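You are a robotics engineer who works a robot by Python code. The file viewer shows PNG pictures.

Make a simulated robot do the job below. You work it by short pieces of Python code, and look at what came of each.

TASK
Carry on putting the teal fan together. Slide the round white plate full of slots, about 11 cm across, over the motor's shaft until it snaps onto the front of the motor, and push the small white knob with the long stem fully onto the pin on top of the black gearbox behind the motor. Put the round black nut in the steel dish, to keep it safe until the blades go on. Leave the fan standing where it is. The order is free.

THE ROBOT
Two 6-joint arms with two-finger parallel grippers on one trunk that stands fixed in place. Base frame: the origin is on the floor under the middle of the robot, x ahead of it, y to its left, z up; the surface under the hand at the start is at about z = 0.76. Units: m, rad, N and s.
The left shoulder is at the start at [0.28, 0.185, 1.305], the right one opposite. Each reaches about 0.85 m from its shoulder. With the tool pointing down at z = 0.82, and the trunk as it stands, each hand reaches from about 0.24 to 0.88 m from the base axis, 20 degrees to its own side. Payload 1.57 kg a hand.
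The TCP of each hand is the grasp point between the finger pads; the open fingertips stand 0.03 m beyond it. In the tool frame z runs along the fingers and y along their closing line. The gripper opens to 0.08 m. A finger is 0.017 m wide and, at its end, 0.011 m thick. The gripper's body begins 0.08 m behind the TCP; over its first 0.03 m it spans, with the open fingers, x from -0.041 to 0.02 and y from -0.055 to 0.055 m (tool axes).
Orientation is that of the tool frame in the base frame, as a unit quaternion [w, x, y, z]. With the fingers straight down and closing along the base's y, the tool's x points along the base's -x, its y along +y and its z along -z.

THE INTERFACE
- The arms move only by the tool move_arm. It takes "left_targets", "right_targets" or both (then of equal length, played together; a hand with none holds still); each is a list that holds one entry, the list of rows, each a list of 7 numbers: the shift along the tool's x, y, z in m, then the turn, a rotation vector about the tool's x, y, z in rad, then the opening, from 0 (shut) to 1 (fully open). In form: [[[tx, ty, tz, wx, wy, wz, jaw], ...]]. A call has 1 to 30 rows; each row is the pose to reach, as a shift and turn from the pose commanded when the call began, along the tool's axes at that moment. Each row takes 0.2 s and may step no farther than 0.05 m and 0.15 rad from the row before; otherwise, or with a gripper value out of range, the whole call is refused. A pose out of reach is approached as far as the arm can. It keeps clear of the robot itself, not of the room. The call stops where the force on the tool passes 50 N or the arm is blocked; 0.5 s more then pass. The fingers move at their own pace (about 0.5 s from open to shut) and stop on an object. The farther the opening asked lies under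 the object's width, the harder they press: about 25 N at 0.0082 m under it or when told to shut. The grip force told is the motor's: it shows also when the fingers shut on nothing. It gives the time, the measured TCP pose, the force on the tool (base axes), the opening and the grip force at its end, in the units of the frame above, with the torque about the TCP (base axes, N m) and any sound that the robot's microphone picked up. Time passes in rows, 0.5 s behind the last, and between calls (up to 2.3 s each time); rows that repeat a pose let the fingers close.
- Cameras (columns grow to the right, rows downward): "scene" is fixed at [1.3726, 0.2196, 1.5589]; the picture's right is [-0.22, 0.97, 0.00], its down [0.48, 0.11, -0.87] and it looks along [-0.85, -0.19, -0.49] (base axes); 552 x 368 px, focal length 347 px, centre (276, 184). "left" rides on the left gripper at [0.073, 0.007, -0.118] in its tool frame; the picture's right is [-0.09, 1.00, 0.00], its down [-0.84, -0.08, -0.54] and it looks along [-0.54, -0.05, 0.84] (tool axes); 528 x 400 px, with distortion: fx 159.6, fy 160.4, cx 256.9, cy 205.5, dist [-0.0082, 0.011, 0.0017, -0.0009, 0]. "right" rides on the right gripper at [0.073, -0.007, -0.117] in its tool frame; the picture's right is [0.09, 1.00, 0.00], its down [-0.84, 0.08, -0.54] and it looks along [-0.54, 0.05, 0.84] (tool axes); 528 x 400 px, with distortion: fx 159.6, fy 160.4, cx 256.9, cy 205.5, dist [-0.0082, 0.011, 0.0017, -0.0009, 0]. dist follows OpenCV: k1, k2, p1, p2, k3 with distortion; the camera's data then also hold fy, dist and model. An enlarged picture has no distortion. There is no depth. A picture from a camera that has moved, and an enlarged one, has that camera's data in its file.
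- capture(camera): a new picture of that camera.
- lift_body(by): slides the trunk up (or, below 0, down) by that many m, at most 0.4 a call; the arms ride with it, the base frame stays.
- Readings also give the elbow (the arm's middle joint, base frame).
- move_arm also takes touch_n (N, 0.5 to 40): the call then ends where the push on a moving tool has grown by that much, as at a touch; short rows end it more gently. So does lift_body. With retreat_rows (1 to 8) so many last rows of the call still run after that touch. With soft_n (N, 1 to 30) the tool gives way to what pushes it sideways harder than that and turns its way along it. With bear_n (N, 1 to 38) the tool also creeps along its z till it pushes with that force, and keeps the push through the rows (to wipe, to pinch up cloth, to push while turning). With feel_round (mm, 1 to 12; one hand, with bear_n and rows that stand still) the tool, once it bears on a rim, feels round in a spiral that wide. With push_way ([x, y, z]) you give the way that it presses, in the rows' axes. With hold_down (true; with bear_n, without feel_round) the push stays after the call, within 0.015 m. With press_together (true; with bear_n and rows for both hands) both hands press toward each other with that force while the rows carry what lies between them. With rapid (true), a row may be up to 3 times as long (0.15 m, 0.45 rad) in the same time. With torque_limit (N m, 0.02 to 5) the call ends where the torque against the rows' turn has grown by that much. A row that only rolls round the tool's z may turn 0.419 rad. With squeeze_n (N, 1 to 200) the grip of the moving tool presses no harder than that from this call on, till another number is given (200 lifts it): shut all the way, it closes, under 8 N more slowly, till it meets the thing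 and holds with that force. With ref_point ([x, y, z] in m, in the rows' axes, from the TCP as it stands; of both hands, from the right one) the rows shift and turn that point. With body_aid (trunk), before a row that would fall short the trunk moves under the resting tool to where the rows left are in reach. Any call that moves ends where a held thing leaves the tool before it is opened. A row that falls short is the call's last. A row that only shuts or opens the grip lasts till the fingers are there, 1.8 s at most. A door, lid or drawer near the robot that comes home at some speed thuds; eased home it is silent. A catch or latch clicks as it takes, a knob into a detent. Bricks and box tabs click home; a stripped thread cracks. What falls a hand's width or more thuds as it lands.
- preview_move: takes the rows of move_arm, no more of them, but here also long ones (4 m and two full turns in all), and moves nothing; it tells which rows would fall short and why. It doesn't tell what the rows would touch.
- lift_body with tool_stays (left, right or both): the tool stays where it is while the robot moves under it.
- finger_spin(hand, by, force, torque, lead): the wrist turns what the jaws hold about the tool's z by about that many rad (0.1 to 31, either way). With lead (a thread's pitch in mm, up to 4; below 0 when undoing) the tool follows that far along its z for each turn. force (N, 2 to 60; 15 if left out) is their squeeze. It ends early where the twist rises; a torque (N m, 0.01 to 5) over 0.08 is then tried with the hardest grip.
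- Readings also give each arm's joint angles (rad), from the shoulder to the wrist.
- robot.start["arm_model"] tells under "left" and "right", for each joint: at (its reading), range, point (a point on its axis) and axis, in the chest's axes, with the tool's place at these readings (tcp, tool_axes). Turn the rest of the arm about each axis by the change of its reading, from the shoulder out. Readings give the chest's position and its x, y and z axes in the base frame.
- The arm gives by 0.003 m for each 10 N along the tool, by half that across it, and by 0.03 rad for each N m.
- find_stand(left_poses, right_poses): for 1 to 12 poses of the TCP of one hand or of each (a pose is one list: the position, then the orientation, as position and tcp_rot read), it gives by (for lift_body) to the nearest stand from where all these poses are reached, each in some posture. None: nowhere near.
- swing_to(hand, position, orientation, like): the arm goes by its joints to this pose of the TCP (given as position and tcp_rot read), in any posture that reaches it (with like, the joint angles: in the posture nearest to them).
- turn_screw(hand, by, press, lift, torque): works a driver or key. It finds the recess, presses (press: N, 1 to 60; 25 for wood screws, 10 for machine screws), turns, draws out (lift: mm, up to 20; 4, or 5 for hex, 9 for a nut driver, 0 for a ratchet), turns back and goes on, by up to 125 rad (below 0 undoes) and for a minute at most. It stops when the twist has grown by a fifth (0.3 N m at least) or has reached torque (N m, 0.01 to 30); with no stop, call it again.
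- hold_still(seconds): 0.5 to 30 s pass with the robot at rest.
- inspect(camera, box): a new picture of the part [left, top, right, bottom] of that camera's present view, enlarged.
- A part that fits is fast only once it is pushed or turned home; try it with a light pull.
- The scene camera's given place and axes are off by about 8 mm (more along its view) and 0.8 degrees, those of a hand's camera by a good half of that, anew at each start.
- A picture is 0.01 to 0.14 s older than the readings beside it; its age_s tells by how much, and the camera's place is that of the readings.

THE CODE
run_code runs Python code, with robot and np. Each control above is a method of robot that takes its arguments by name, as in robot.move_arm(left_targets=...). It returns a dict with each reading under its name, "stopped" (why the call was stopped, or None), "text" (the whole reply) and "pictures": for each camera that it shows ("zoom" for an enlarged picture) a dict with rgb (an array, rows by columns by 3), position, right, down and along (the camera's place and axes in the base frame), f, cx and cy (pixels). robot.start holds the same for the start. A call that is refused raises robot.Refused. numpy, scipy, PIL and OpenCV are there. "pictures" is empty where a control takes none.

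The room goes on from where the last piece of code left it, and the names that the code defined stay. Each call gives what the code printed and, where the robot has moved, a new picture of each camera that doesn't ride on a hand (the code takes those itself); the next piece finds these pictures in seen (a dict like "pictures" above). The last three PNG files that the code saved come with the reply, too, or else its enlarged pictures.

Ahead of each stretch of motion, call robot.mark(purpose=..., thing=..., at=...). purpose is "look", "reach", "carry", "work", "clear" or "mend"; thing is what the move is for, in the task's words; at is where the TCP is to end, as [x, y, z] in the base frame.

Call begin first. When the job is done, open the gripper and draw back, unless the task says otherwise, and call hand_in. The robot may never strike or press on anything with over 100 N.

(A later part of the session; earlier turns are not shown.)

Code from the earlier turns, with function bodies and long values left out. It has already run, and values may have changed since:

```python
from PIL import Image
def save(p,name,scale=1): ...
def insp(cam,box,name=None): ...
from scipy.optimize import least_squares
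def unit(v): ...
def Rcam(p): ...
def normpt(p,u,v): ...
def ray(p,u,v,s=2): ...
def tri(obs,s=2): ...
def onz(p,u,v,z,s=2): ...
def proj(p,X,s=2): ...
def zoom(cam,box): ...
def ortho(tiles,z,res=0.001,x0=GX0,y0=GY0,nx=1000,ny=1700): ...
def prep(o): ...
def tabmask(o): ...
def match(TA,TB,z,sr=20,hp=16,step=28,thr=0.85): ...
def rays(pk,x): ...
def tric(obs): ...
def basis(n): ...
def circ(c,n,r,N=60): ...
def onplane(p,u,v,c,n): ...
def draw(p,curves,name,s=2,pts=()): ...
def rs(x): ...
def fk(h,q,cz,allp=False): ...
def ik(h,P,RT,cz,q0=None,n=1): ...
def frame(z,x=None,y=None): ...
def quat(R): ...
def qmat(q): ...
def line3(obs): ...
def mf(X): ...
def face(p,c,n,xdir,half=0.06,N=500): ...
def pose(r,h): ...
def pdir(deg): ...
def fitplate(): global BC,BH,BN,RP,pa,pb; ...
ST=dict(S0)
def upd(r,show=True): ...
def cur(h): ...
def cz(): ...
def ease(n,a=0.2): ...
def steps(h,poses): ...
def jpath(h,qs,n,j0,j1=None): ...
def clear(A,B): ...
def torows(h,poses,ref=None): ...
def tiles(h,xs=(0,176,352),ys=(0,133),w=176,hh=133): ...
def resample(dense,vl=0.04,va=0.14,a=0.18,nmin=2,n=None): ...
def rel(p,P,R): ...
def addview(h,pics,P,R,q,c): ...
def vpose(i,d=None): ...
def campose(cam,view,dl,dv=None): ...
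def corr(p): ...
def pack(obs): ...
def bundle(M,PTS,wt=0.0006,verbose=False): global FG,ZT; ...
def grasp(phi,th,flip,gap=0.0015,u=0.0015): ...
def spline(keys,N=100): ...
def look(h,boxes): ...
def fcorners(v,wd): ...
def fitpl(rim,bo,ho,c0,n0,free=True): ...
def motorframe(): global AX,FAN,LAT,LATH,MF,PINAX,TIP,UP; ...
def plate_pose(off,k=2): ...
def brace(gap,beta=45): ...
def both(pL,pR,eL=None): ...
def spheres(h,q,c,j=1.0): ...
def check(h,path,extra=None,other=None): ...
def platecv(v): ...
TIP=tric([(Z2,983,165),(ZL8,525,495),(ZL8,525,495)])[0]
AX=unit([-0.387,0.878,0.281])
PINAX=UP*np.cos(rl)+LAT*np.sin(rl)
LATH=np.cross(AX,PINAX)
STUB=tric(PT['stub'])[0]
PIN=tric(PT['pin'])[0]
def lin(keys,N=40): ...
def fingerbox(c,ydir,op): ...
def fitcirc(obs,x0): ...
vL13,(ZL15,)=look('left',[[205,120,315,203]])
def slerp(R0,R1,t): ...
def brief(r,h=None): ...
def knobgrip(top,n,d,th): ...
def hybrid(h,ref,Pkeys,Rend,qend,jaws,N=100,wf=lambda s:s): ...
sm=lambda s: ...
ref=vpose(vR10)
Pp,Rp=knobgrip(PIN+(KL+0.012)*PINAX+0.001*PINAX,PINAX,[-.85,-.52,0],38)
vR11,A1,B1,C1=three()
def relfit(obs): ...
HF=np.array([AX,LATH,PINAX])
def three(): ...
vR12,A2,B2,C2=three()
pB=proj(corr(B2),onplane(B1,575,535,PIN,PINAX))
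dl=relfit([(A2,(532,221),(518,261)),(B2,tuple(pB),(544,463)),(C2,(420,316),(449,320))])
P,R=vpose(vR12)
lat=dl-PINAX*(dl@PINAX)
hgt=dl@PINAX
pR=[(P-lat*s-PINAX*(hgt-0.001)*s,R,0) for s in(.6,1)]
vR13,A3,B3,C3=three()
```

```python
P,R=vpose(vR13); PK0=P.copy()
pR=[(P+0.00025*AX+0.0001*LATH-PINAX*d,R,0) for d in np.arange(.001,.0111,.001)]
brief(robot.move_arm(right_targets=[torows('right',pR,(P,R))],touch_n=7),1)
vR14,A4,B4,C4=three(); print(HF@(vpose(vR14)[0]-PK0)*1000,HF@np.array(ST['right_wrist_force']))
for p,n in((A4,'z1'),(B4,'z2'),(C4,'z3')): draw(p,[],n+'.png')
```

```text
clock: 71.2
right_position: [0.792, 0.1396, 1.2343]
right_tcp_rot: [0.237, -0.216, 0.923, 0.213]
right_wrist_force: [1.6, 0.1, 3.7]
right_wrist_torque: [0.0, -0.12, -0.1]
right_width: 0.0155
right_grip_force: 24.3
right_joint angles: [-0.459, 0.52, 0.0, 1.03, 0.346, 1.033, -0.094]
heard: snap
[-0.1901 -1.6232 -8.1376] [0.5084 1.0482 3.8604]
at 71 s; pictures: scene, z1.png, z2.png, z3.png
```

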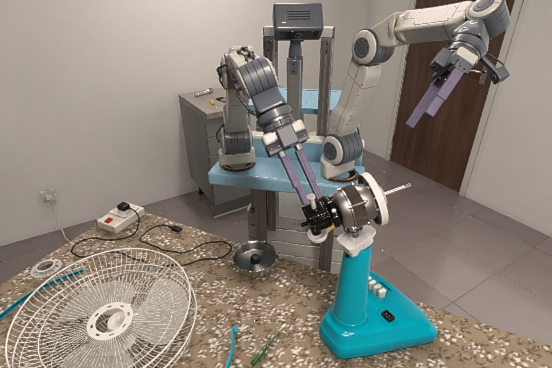

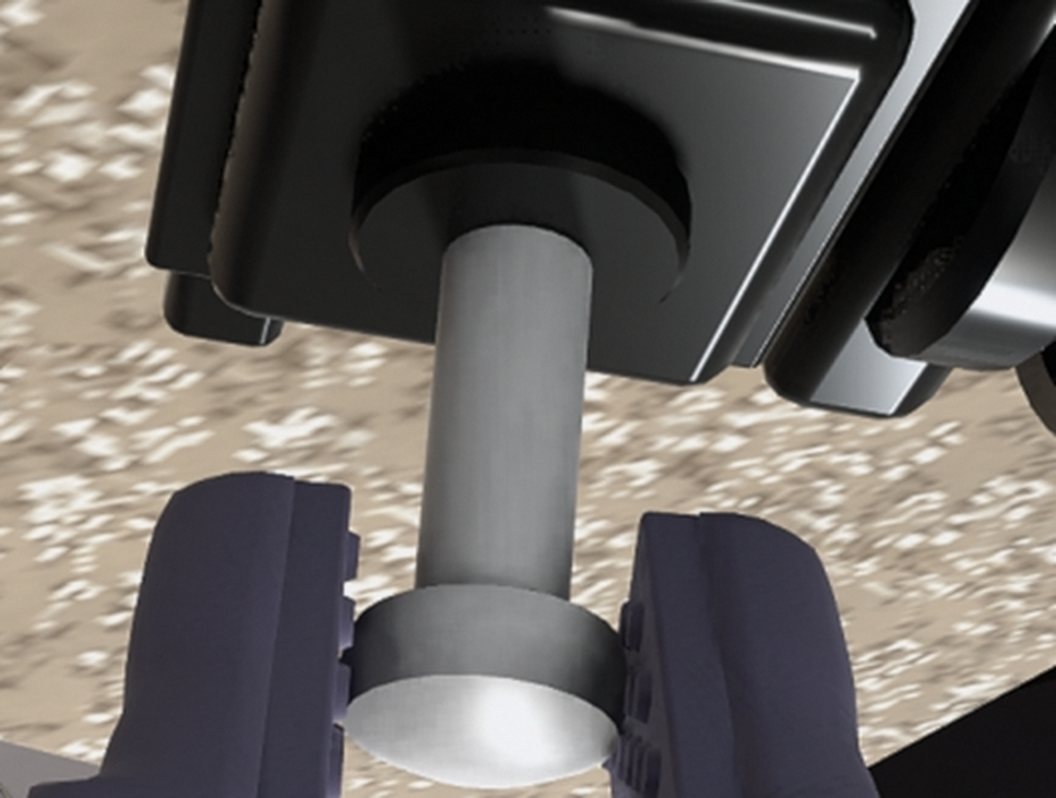

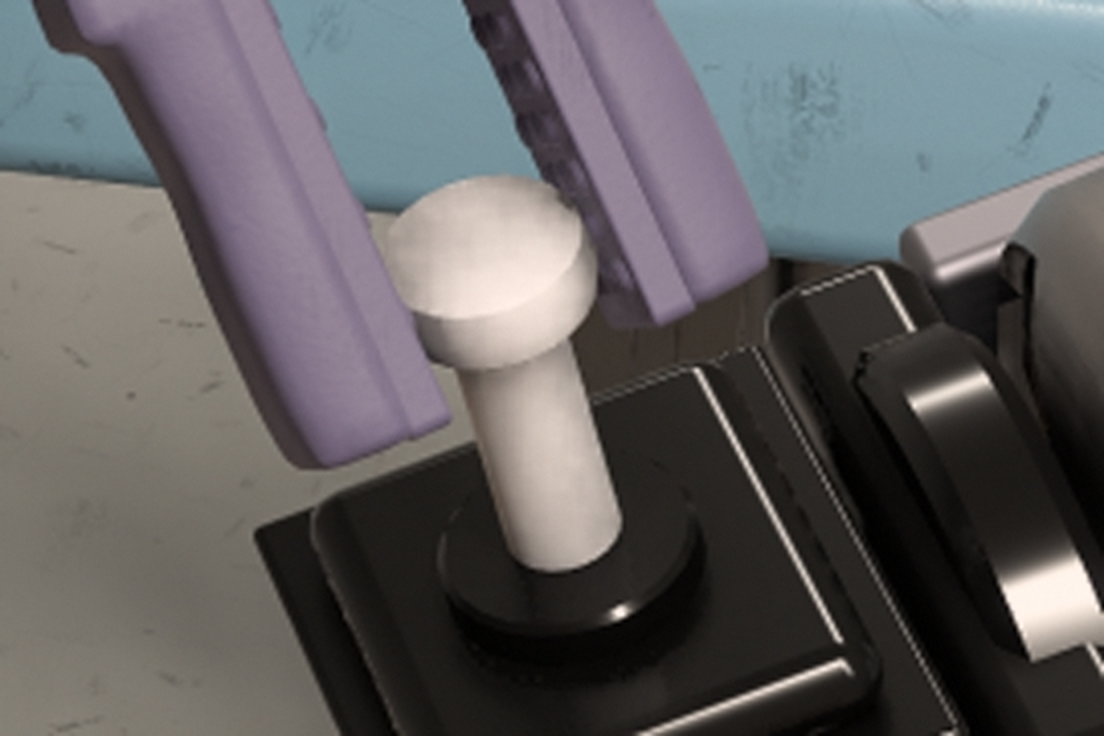

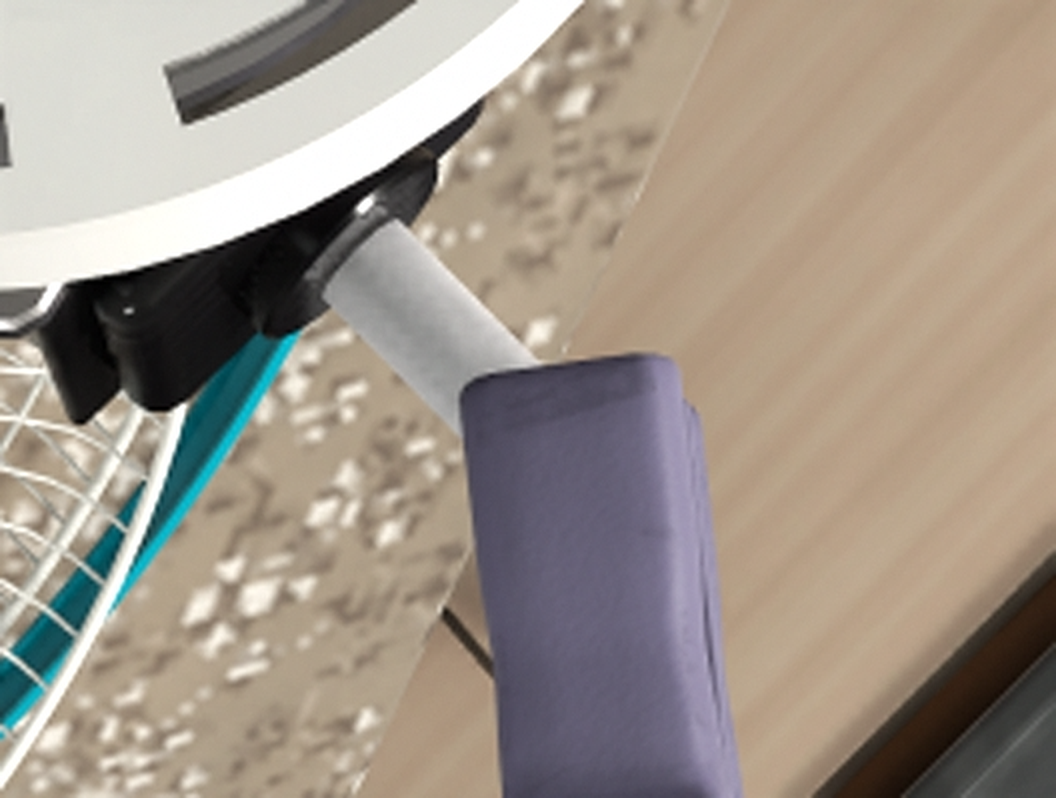

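```python
P,R=vpose(vR14)
pR=[(P-PINAX*d,R,0) for d in(.001,.002,.002,.002)]
brief(robot.move_arm(right_targets=[torows('right',pR,(P,R))]),1)
vR15,A5,B5,C5=three(); print(HF@(vpose(vR15)[0]-PK0)*1000,HF@np.array(ST['right_mean force']))
for p,n in((A5,'z1'),(B5,'z2'),(C5,'z3')): draw(p,[],n+'.png')
```

```text
clock: 72.1
right_position: [0.7918, 0.1396, 1.2343]
right_tcp_rot: [0.238, -0.215, 0.923, 0.212]
right_wrist_force: [2.5, -3.3, 7.3]
right_mean force: [1.68, -2.22, 6.84]
right_wrist_torque: [-0.01, -0.12, -0.12]
right_width: 0.0155
right_grip_force: 25.1
right_joint angles: [-0.461, 0.517, 0.0, 1.035, 0.344, 1.026, -0.091]
[ 0.4909 -1.2902 -8.3228] [-0.6774 -0.2428  7.3497]
at 72 s; pictures: scene, z1.png, z2.png, z3.png
```

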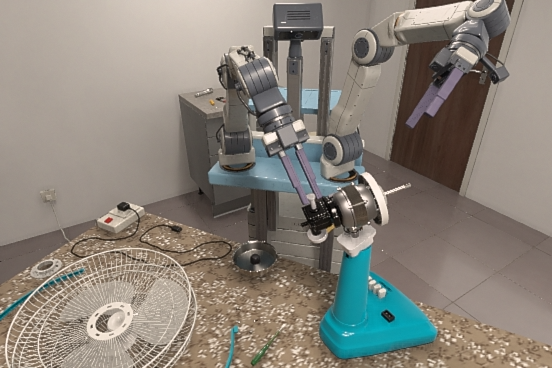

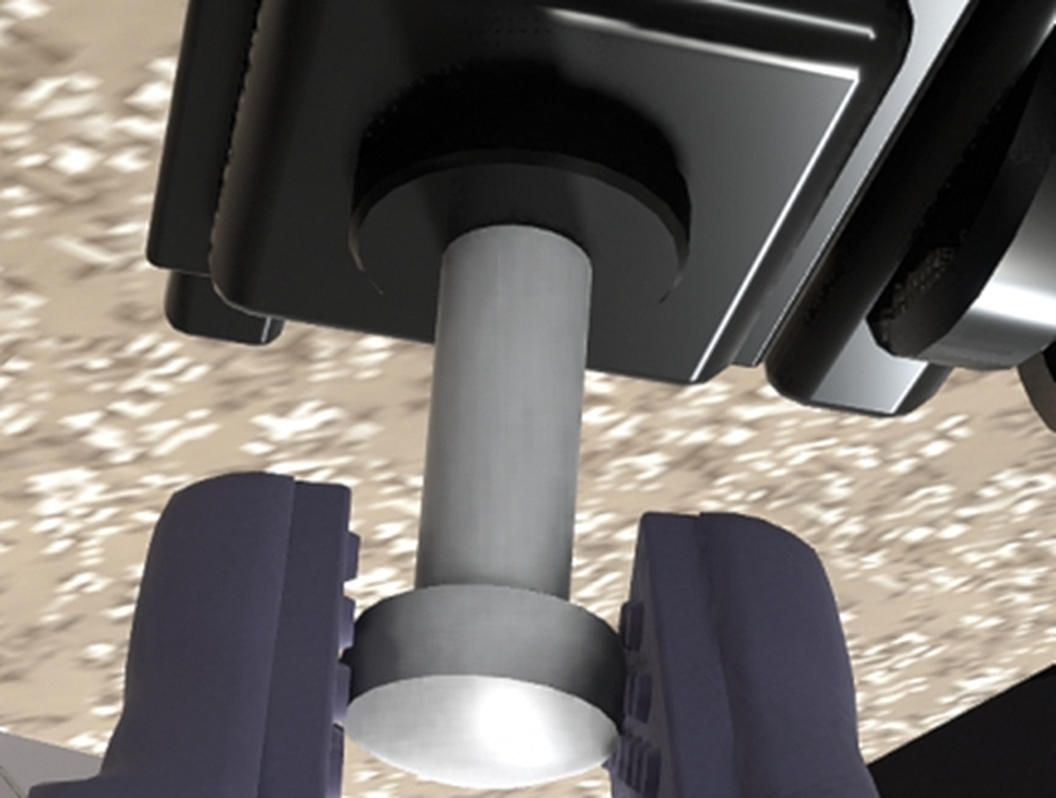

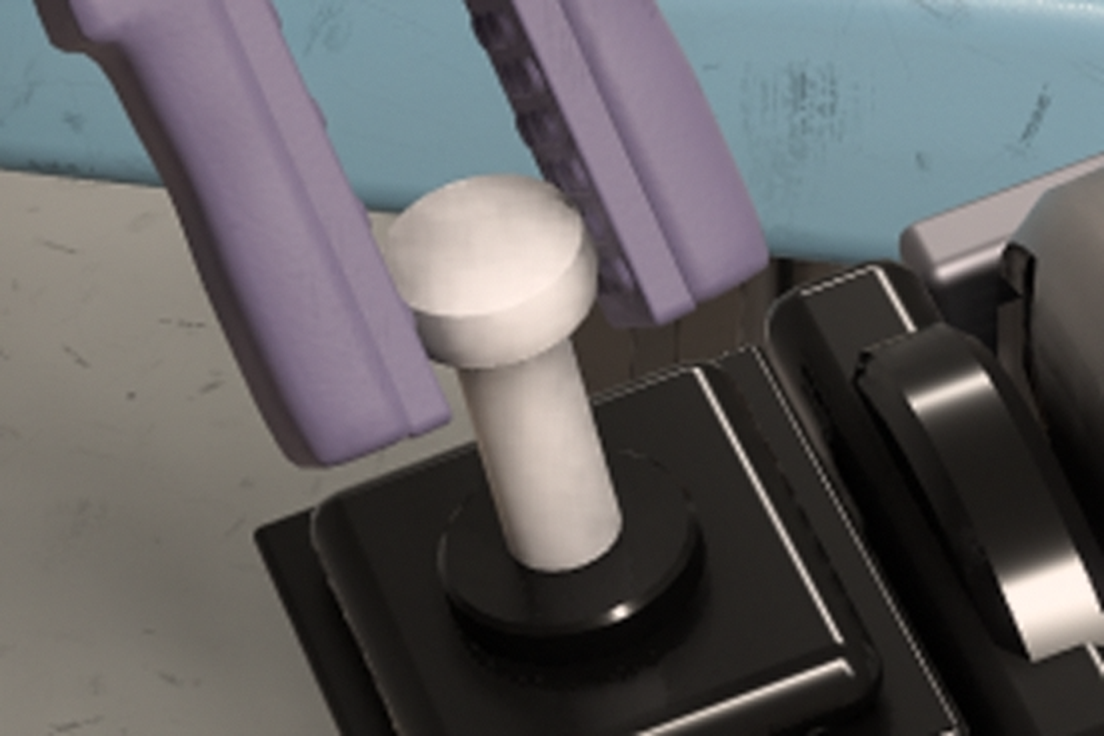

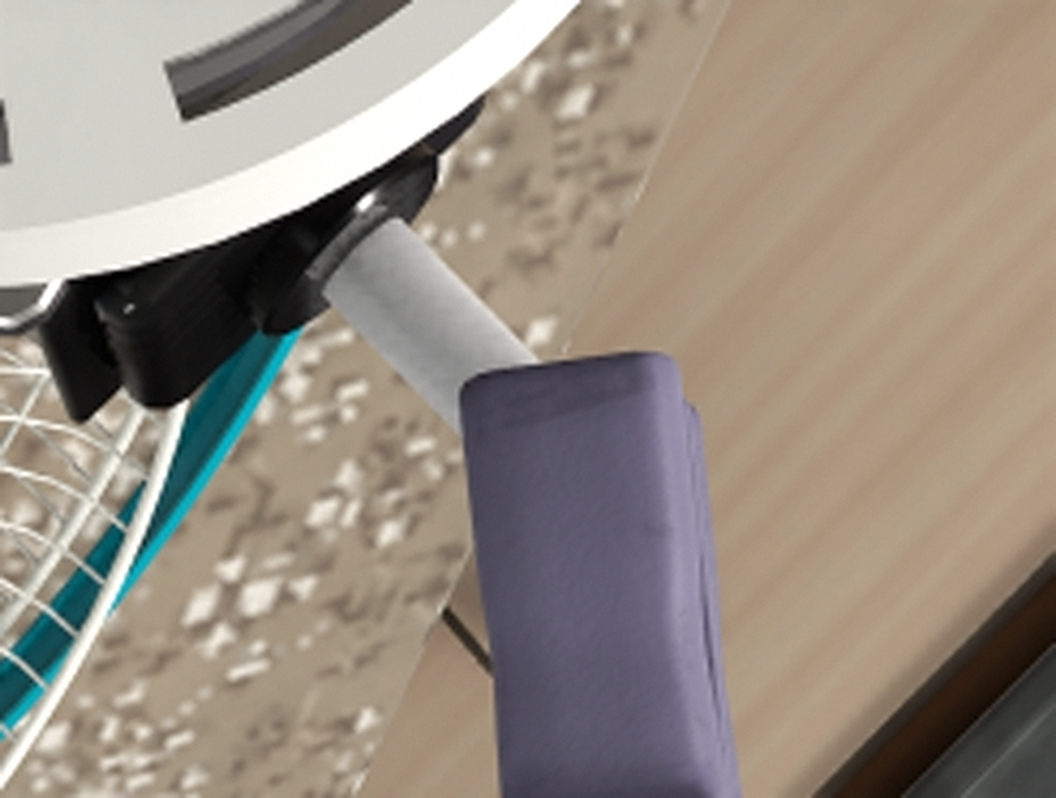

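```python
P,R=vpose(vR15); d=0.004
for it in range(4):
    pR=([(P+PINAX*d/2,R,0)] if it==0 else [])+[(P+PINAX*d,R,0)]*3
    r=upd(robot.move_arm(right_targets=[torows('right',pR,(P,R))]),False)
    f=HF@np.array(ST['right_mean force']); print(d,f,ST['right_wrist_torque'],[l for l in r['text'].split('\n') if 'heard' in l])
    if f[2]<-0.7 or 'heard' in r['text']: break
    d=min(0.0008,(f[2]+1.2)/2200)
vR16,A6,B6,C6=three(); print(HF@(vpose(vR16)[0]-PK0)*1000)
for p,n in((A6,'z1'),(C6,'z3')): draw(p,[],n+'.png')
```

```text
0.004 [0.3069 0.39   2.6961] [-0.01, -0.1, -0.13] []
0.0008 [ 0.5466 -0.5827  0.9123] [0.01, -0.07, -0.13] []
0.0008 [-0.1912 -0.8017 -1.4681] [-0.05, -0.03, -0.11] []
[ 0.3073 -0.4729 -8.0381]
at 74 s; pictures: scene, z1.png, z3.png
```

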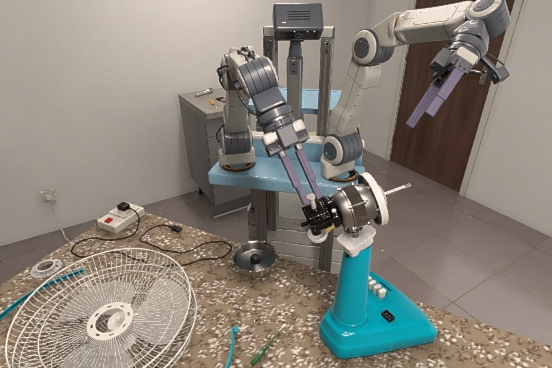

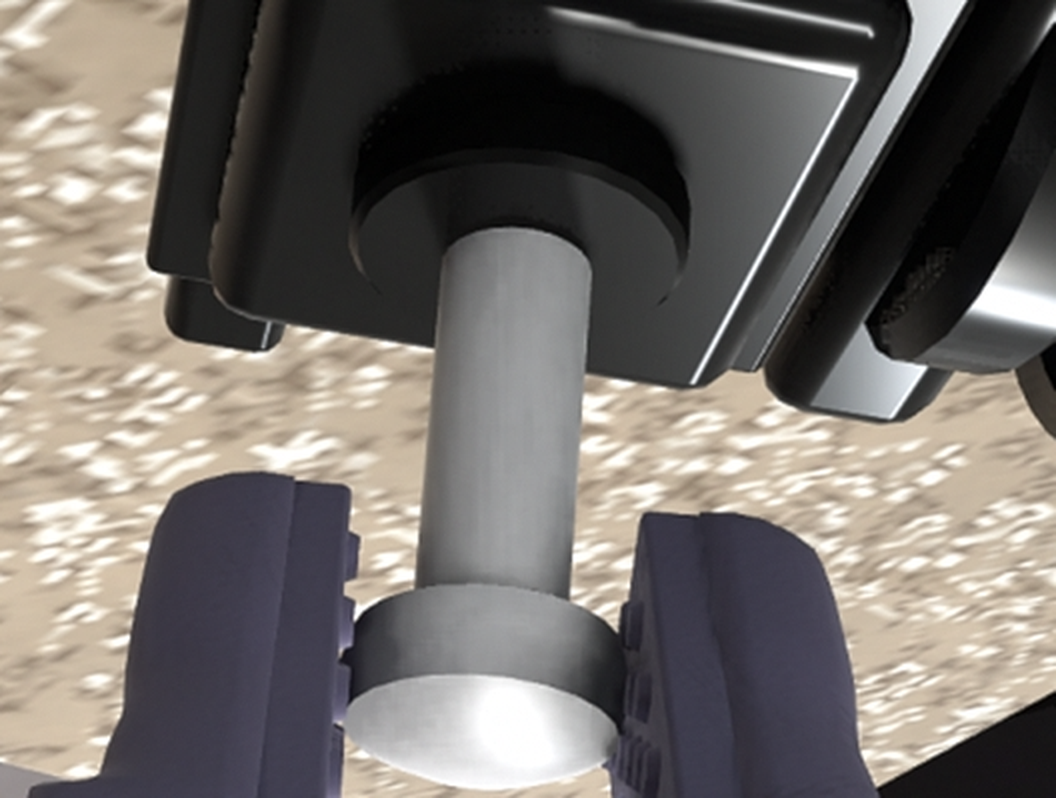

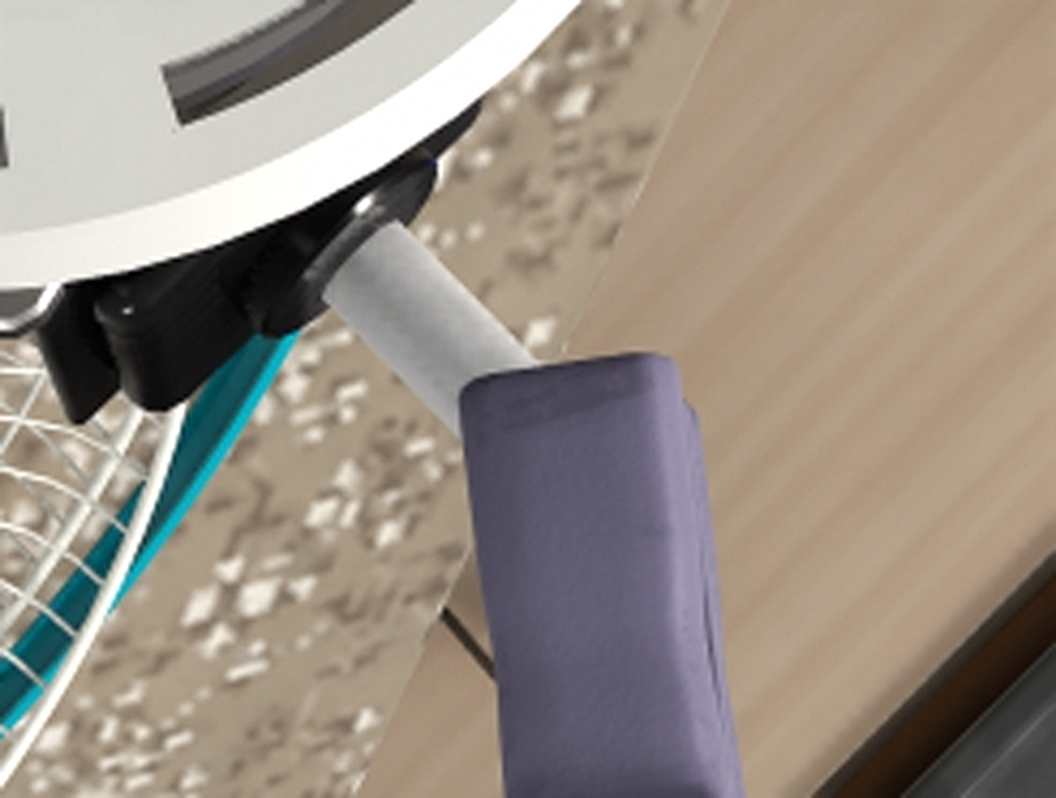

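```python
P,R=vpose(vR16); P1=P-0.0004*PINAX; P2=P+np.array([-0.12,-0.11,0.075])
pR=[(P1,R,.3),(P1,R,.45),(P1,R,.45)]+resample(spline([(P1,R,.45),(P1-0.035*R[:,2]+[-0.005,-0.003,0],R,.55),(P2,R,1.0)]),vl=0.03,a=0.35)
o=check('right',pR); pv=robot.preview_move(right_targets=[torows('right',pR,(P,R))])['text']; print(pv)
if 'every' in pv:
    robot.mark(purpose='clear',thing='small white knob with the long stem',at=[float(v) for v in P2])
    brief(robot.move_arm(right_targets=[torows('right',pR,(P,R))]))
    draw(zoom('scene',[280,155,430,255]),[],'z1.png',pts=[STUB,TIP])
    now=robot.capture(camera='scene')['pictures']['scene']
    Image.fromarray(np.vstack([np.asarray(P0_scene['rgb'],np.uint8)[160:],np.asarray(now['rgb'],np.uint8)[160:]])).resize((1380,1040),Image.LANCZOS).save('z2.png')
    save(zoom('left',[190,95,310,186]),'z3.png',2)
```

```text
12 rows; ikerr 0.0 dq 0.093 other 0.198 fan 0.013 zmin 1.055 steps [0.0287 0.0016] qend [-0.32  0.03  0.    1.46  0.4   1.15 -0.21]
every row is in reach
clock: 77.8
left_position: [0.645, 0.3517, 1.3552]
left_tcp_rot: [0.392, 0.633, 0.667, 0.028]
left_wrist_force: [0.2, -0.2, -0.4]
left_wrist_torque: [0.02, 0.01, -0.03]
left_width: 0.0798
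left_grip_force: 0.0
left_joint angles: [0.846, 0.133, 0.0, 1.271, 0.812, 1.658, -2.253]
right_position: [0.6716, 0.0286, 1.3106]
right_tcp_rot: [0.233, -0.213, 0.924, 0.214]
right_wrist_force: [-0.9, -0.1, -0.8]
right_wrist_torque: [0.02, -0.03, 0.04]
right_width: 0.0787
right_grip_force: 0.1
right_joint angles: [-0.316, 0.026, 0.0, 1.468, 0.41, 1.147, -0.211]
at 78 s; pictures: scene, z1.png, z2.png, z3.png
```

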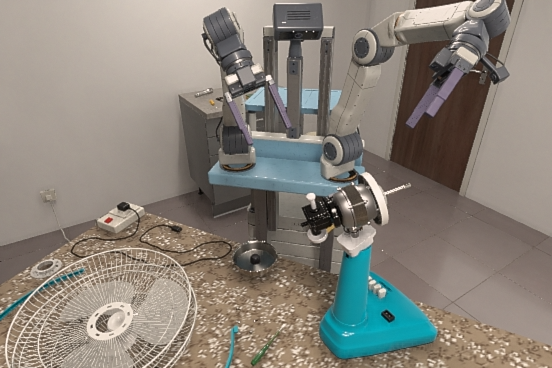

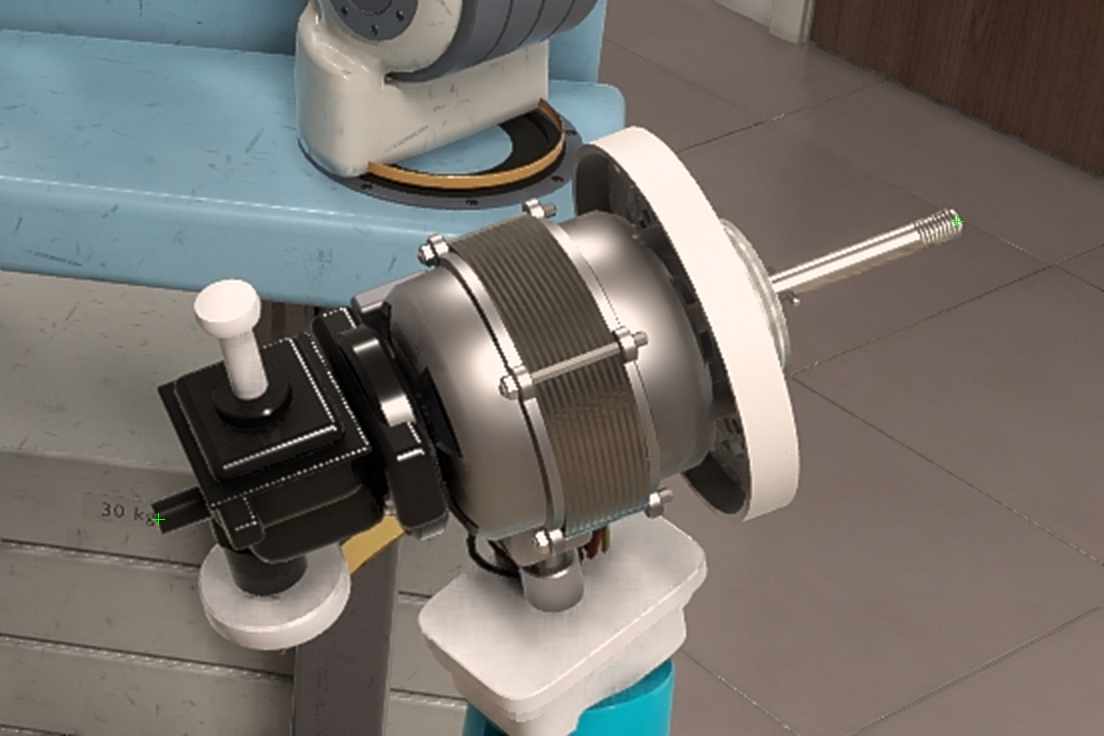

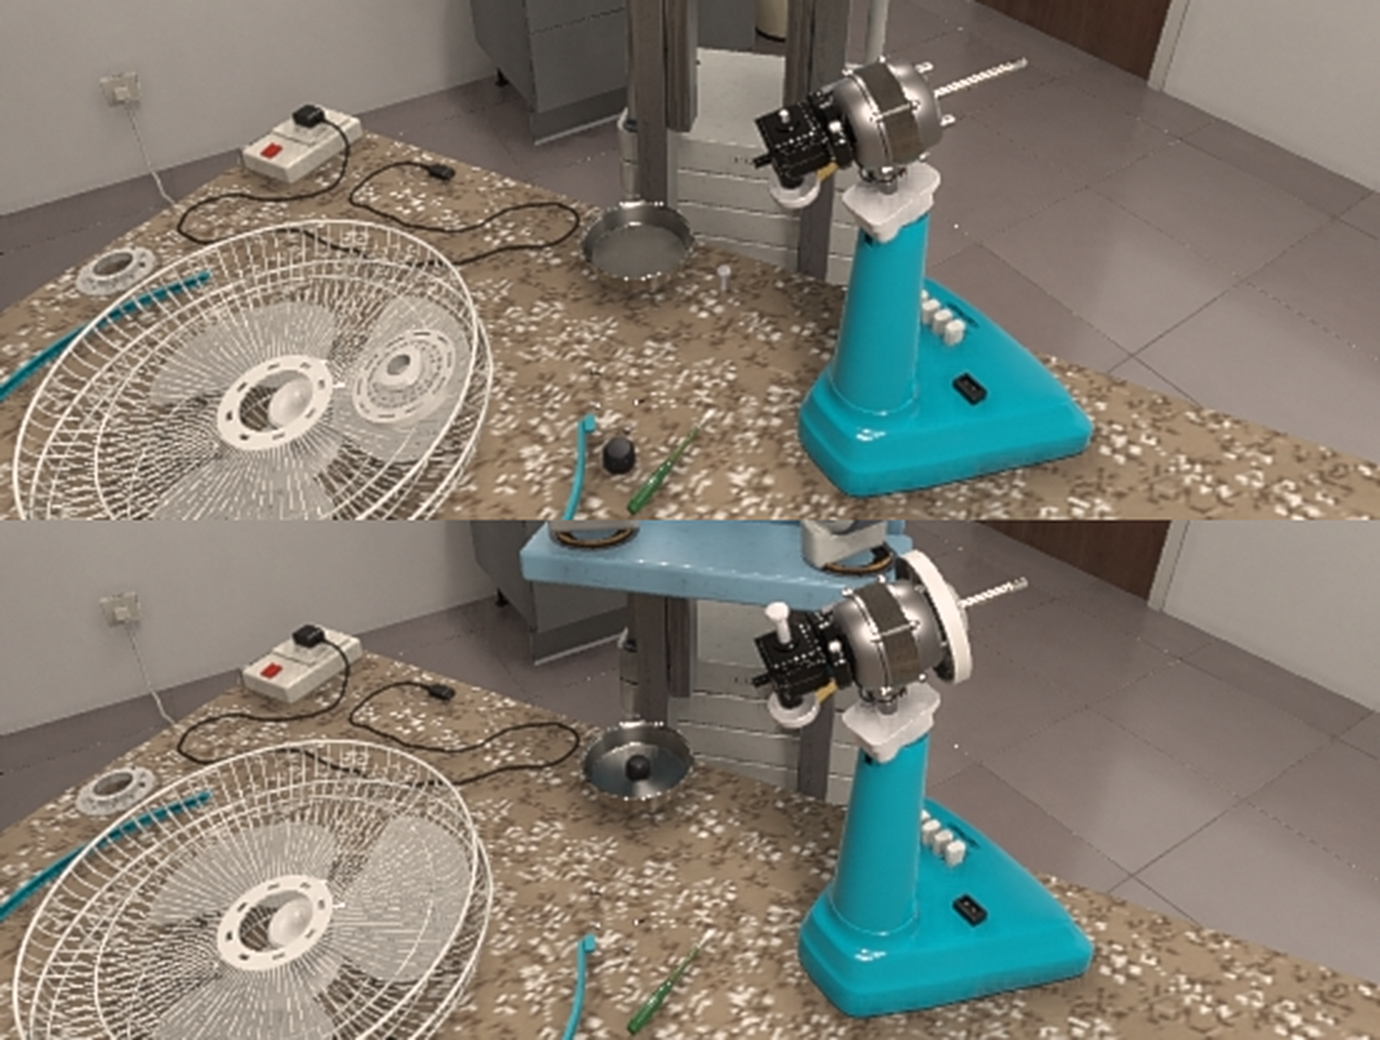

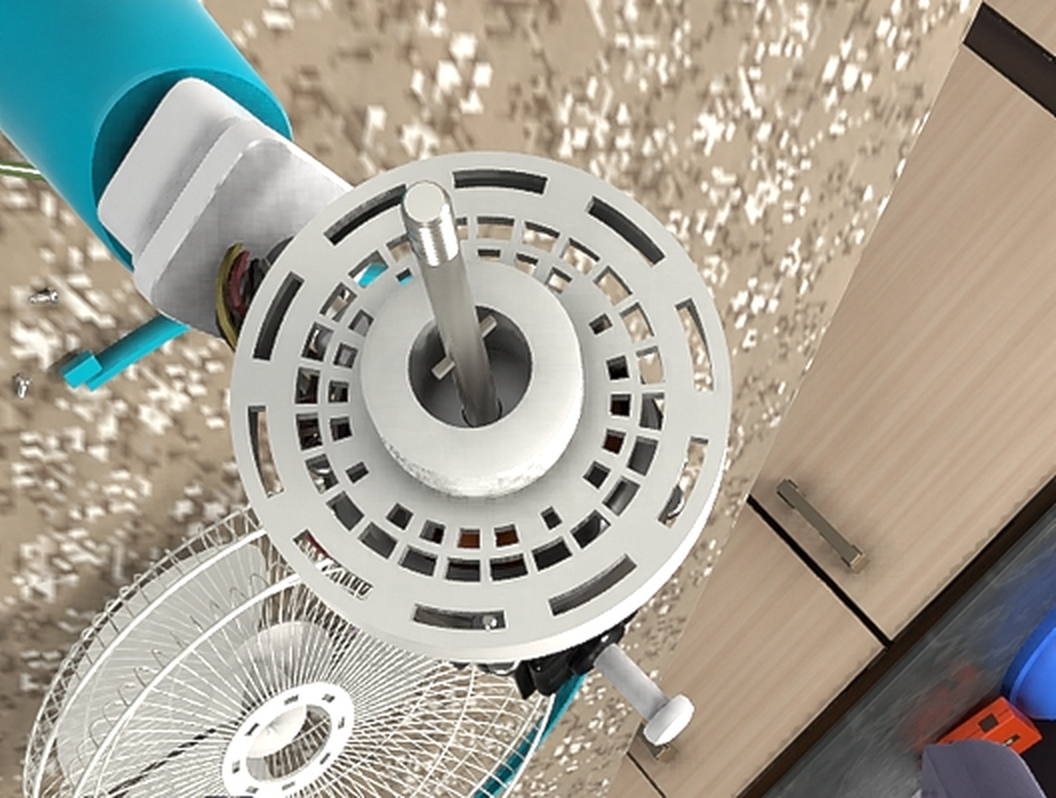

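Request:
hand_in()

```text
Handed in.
```

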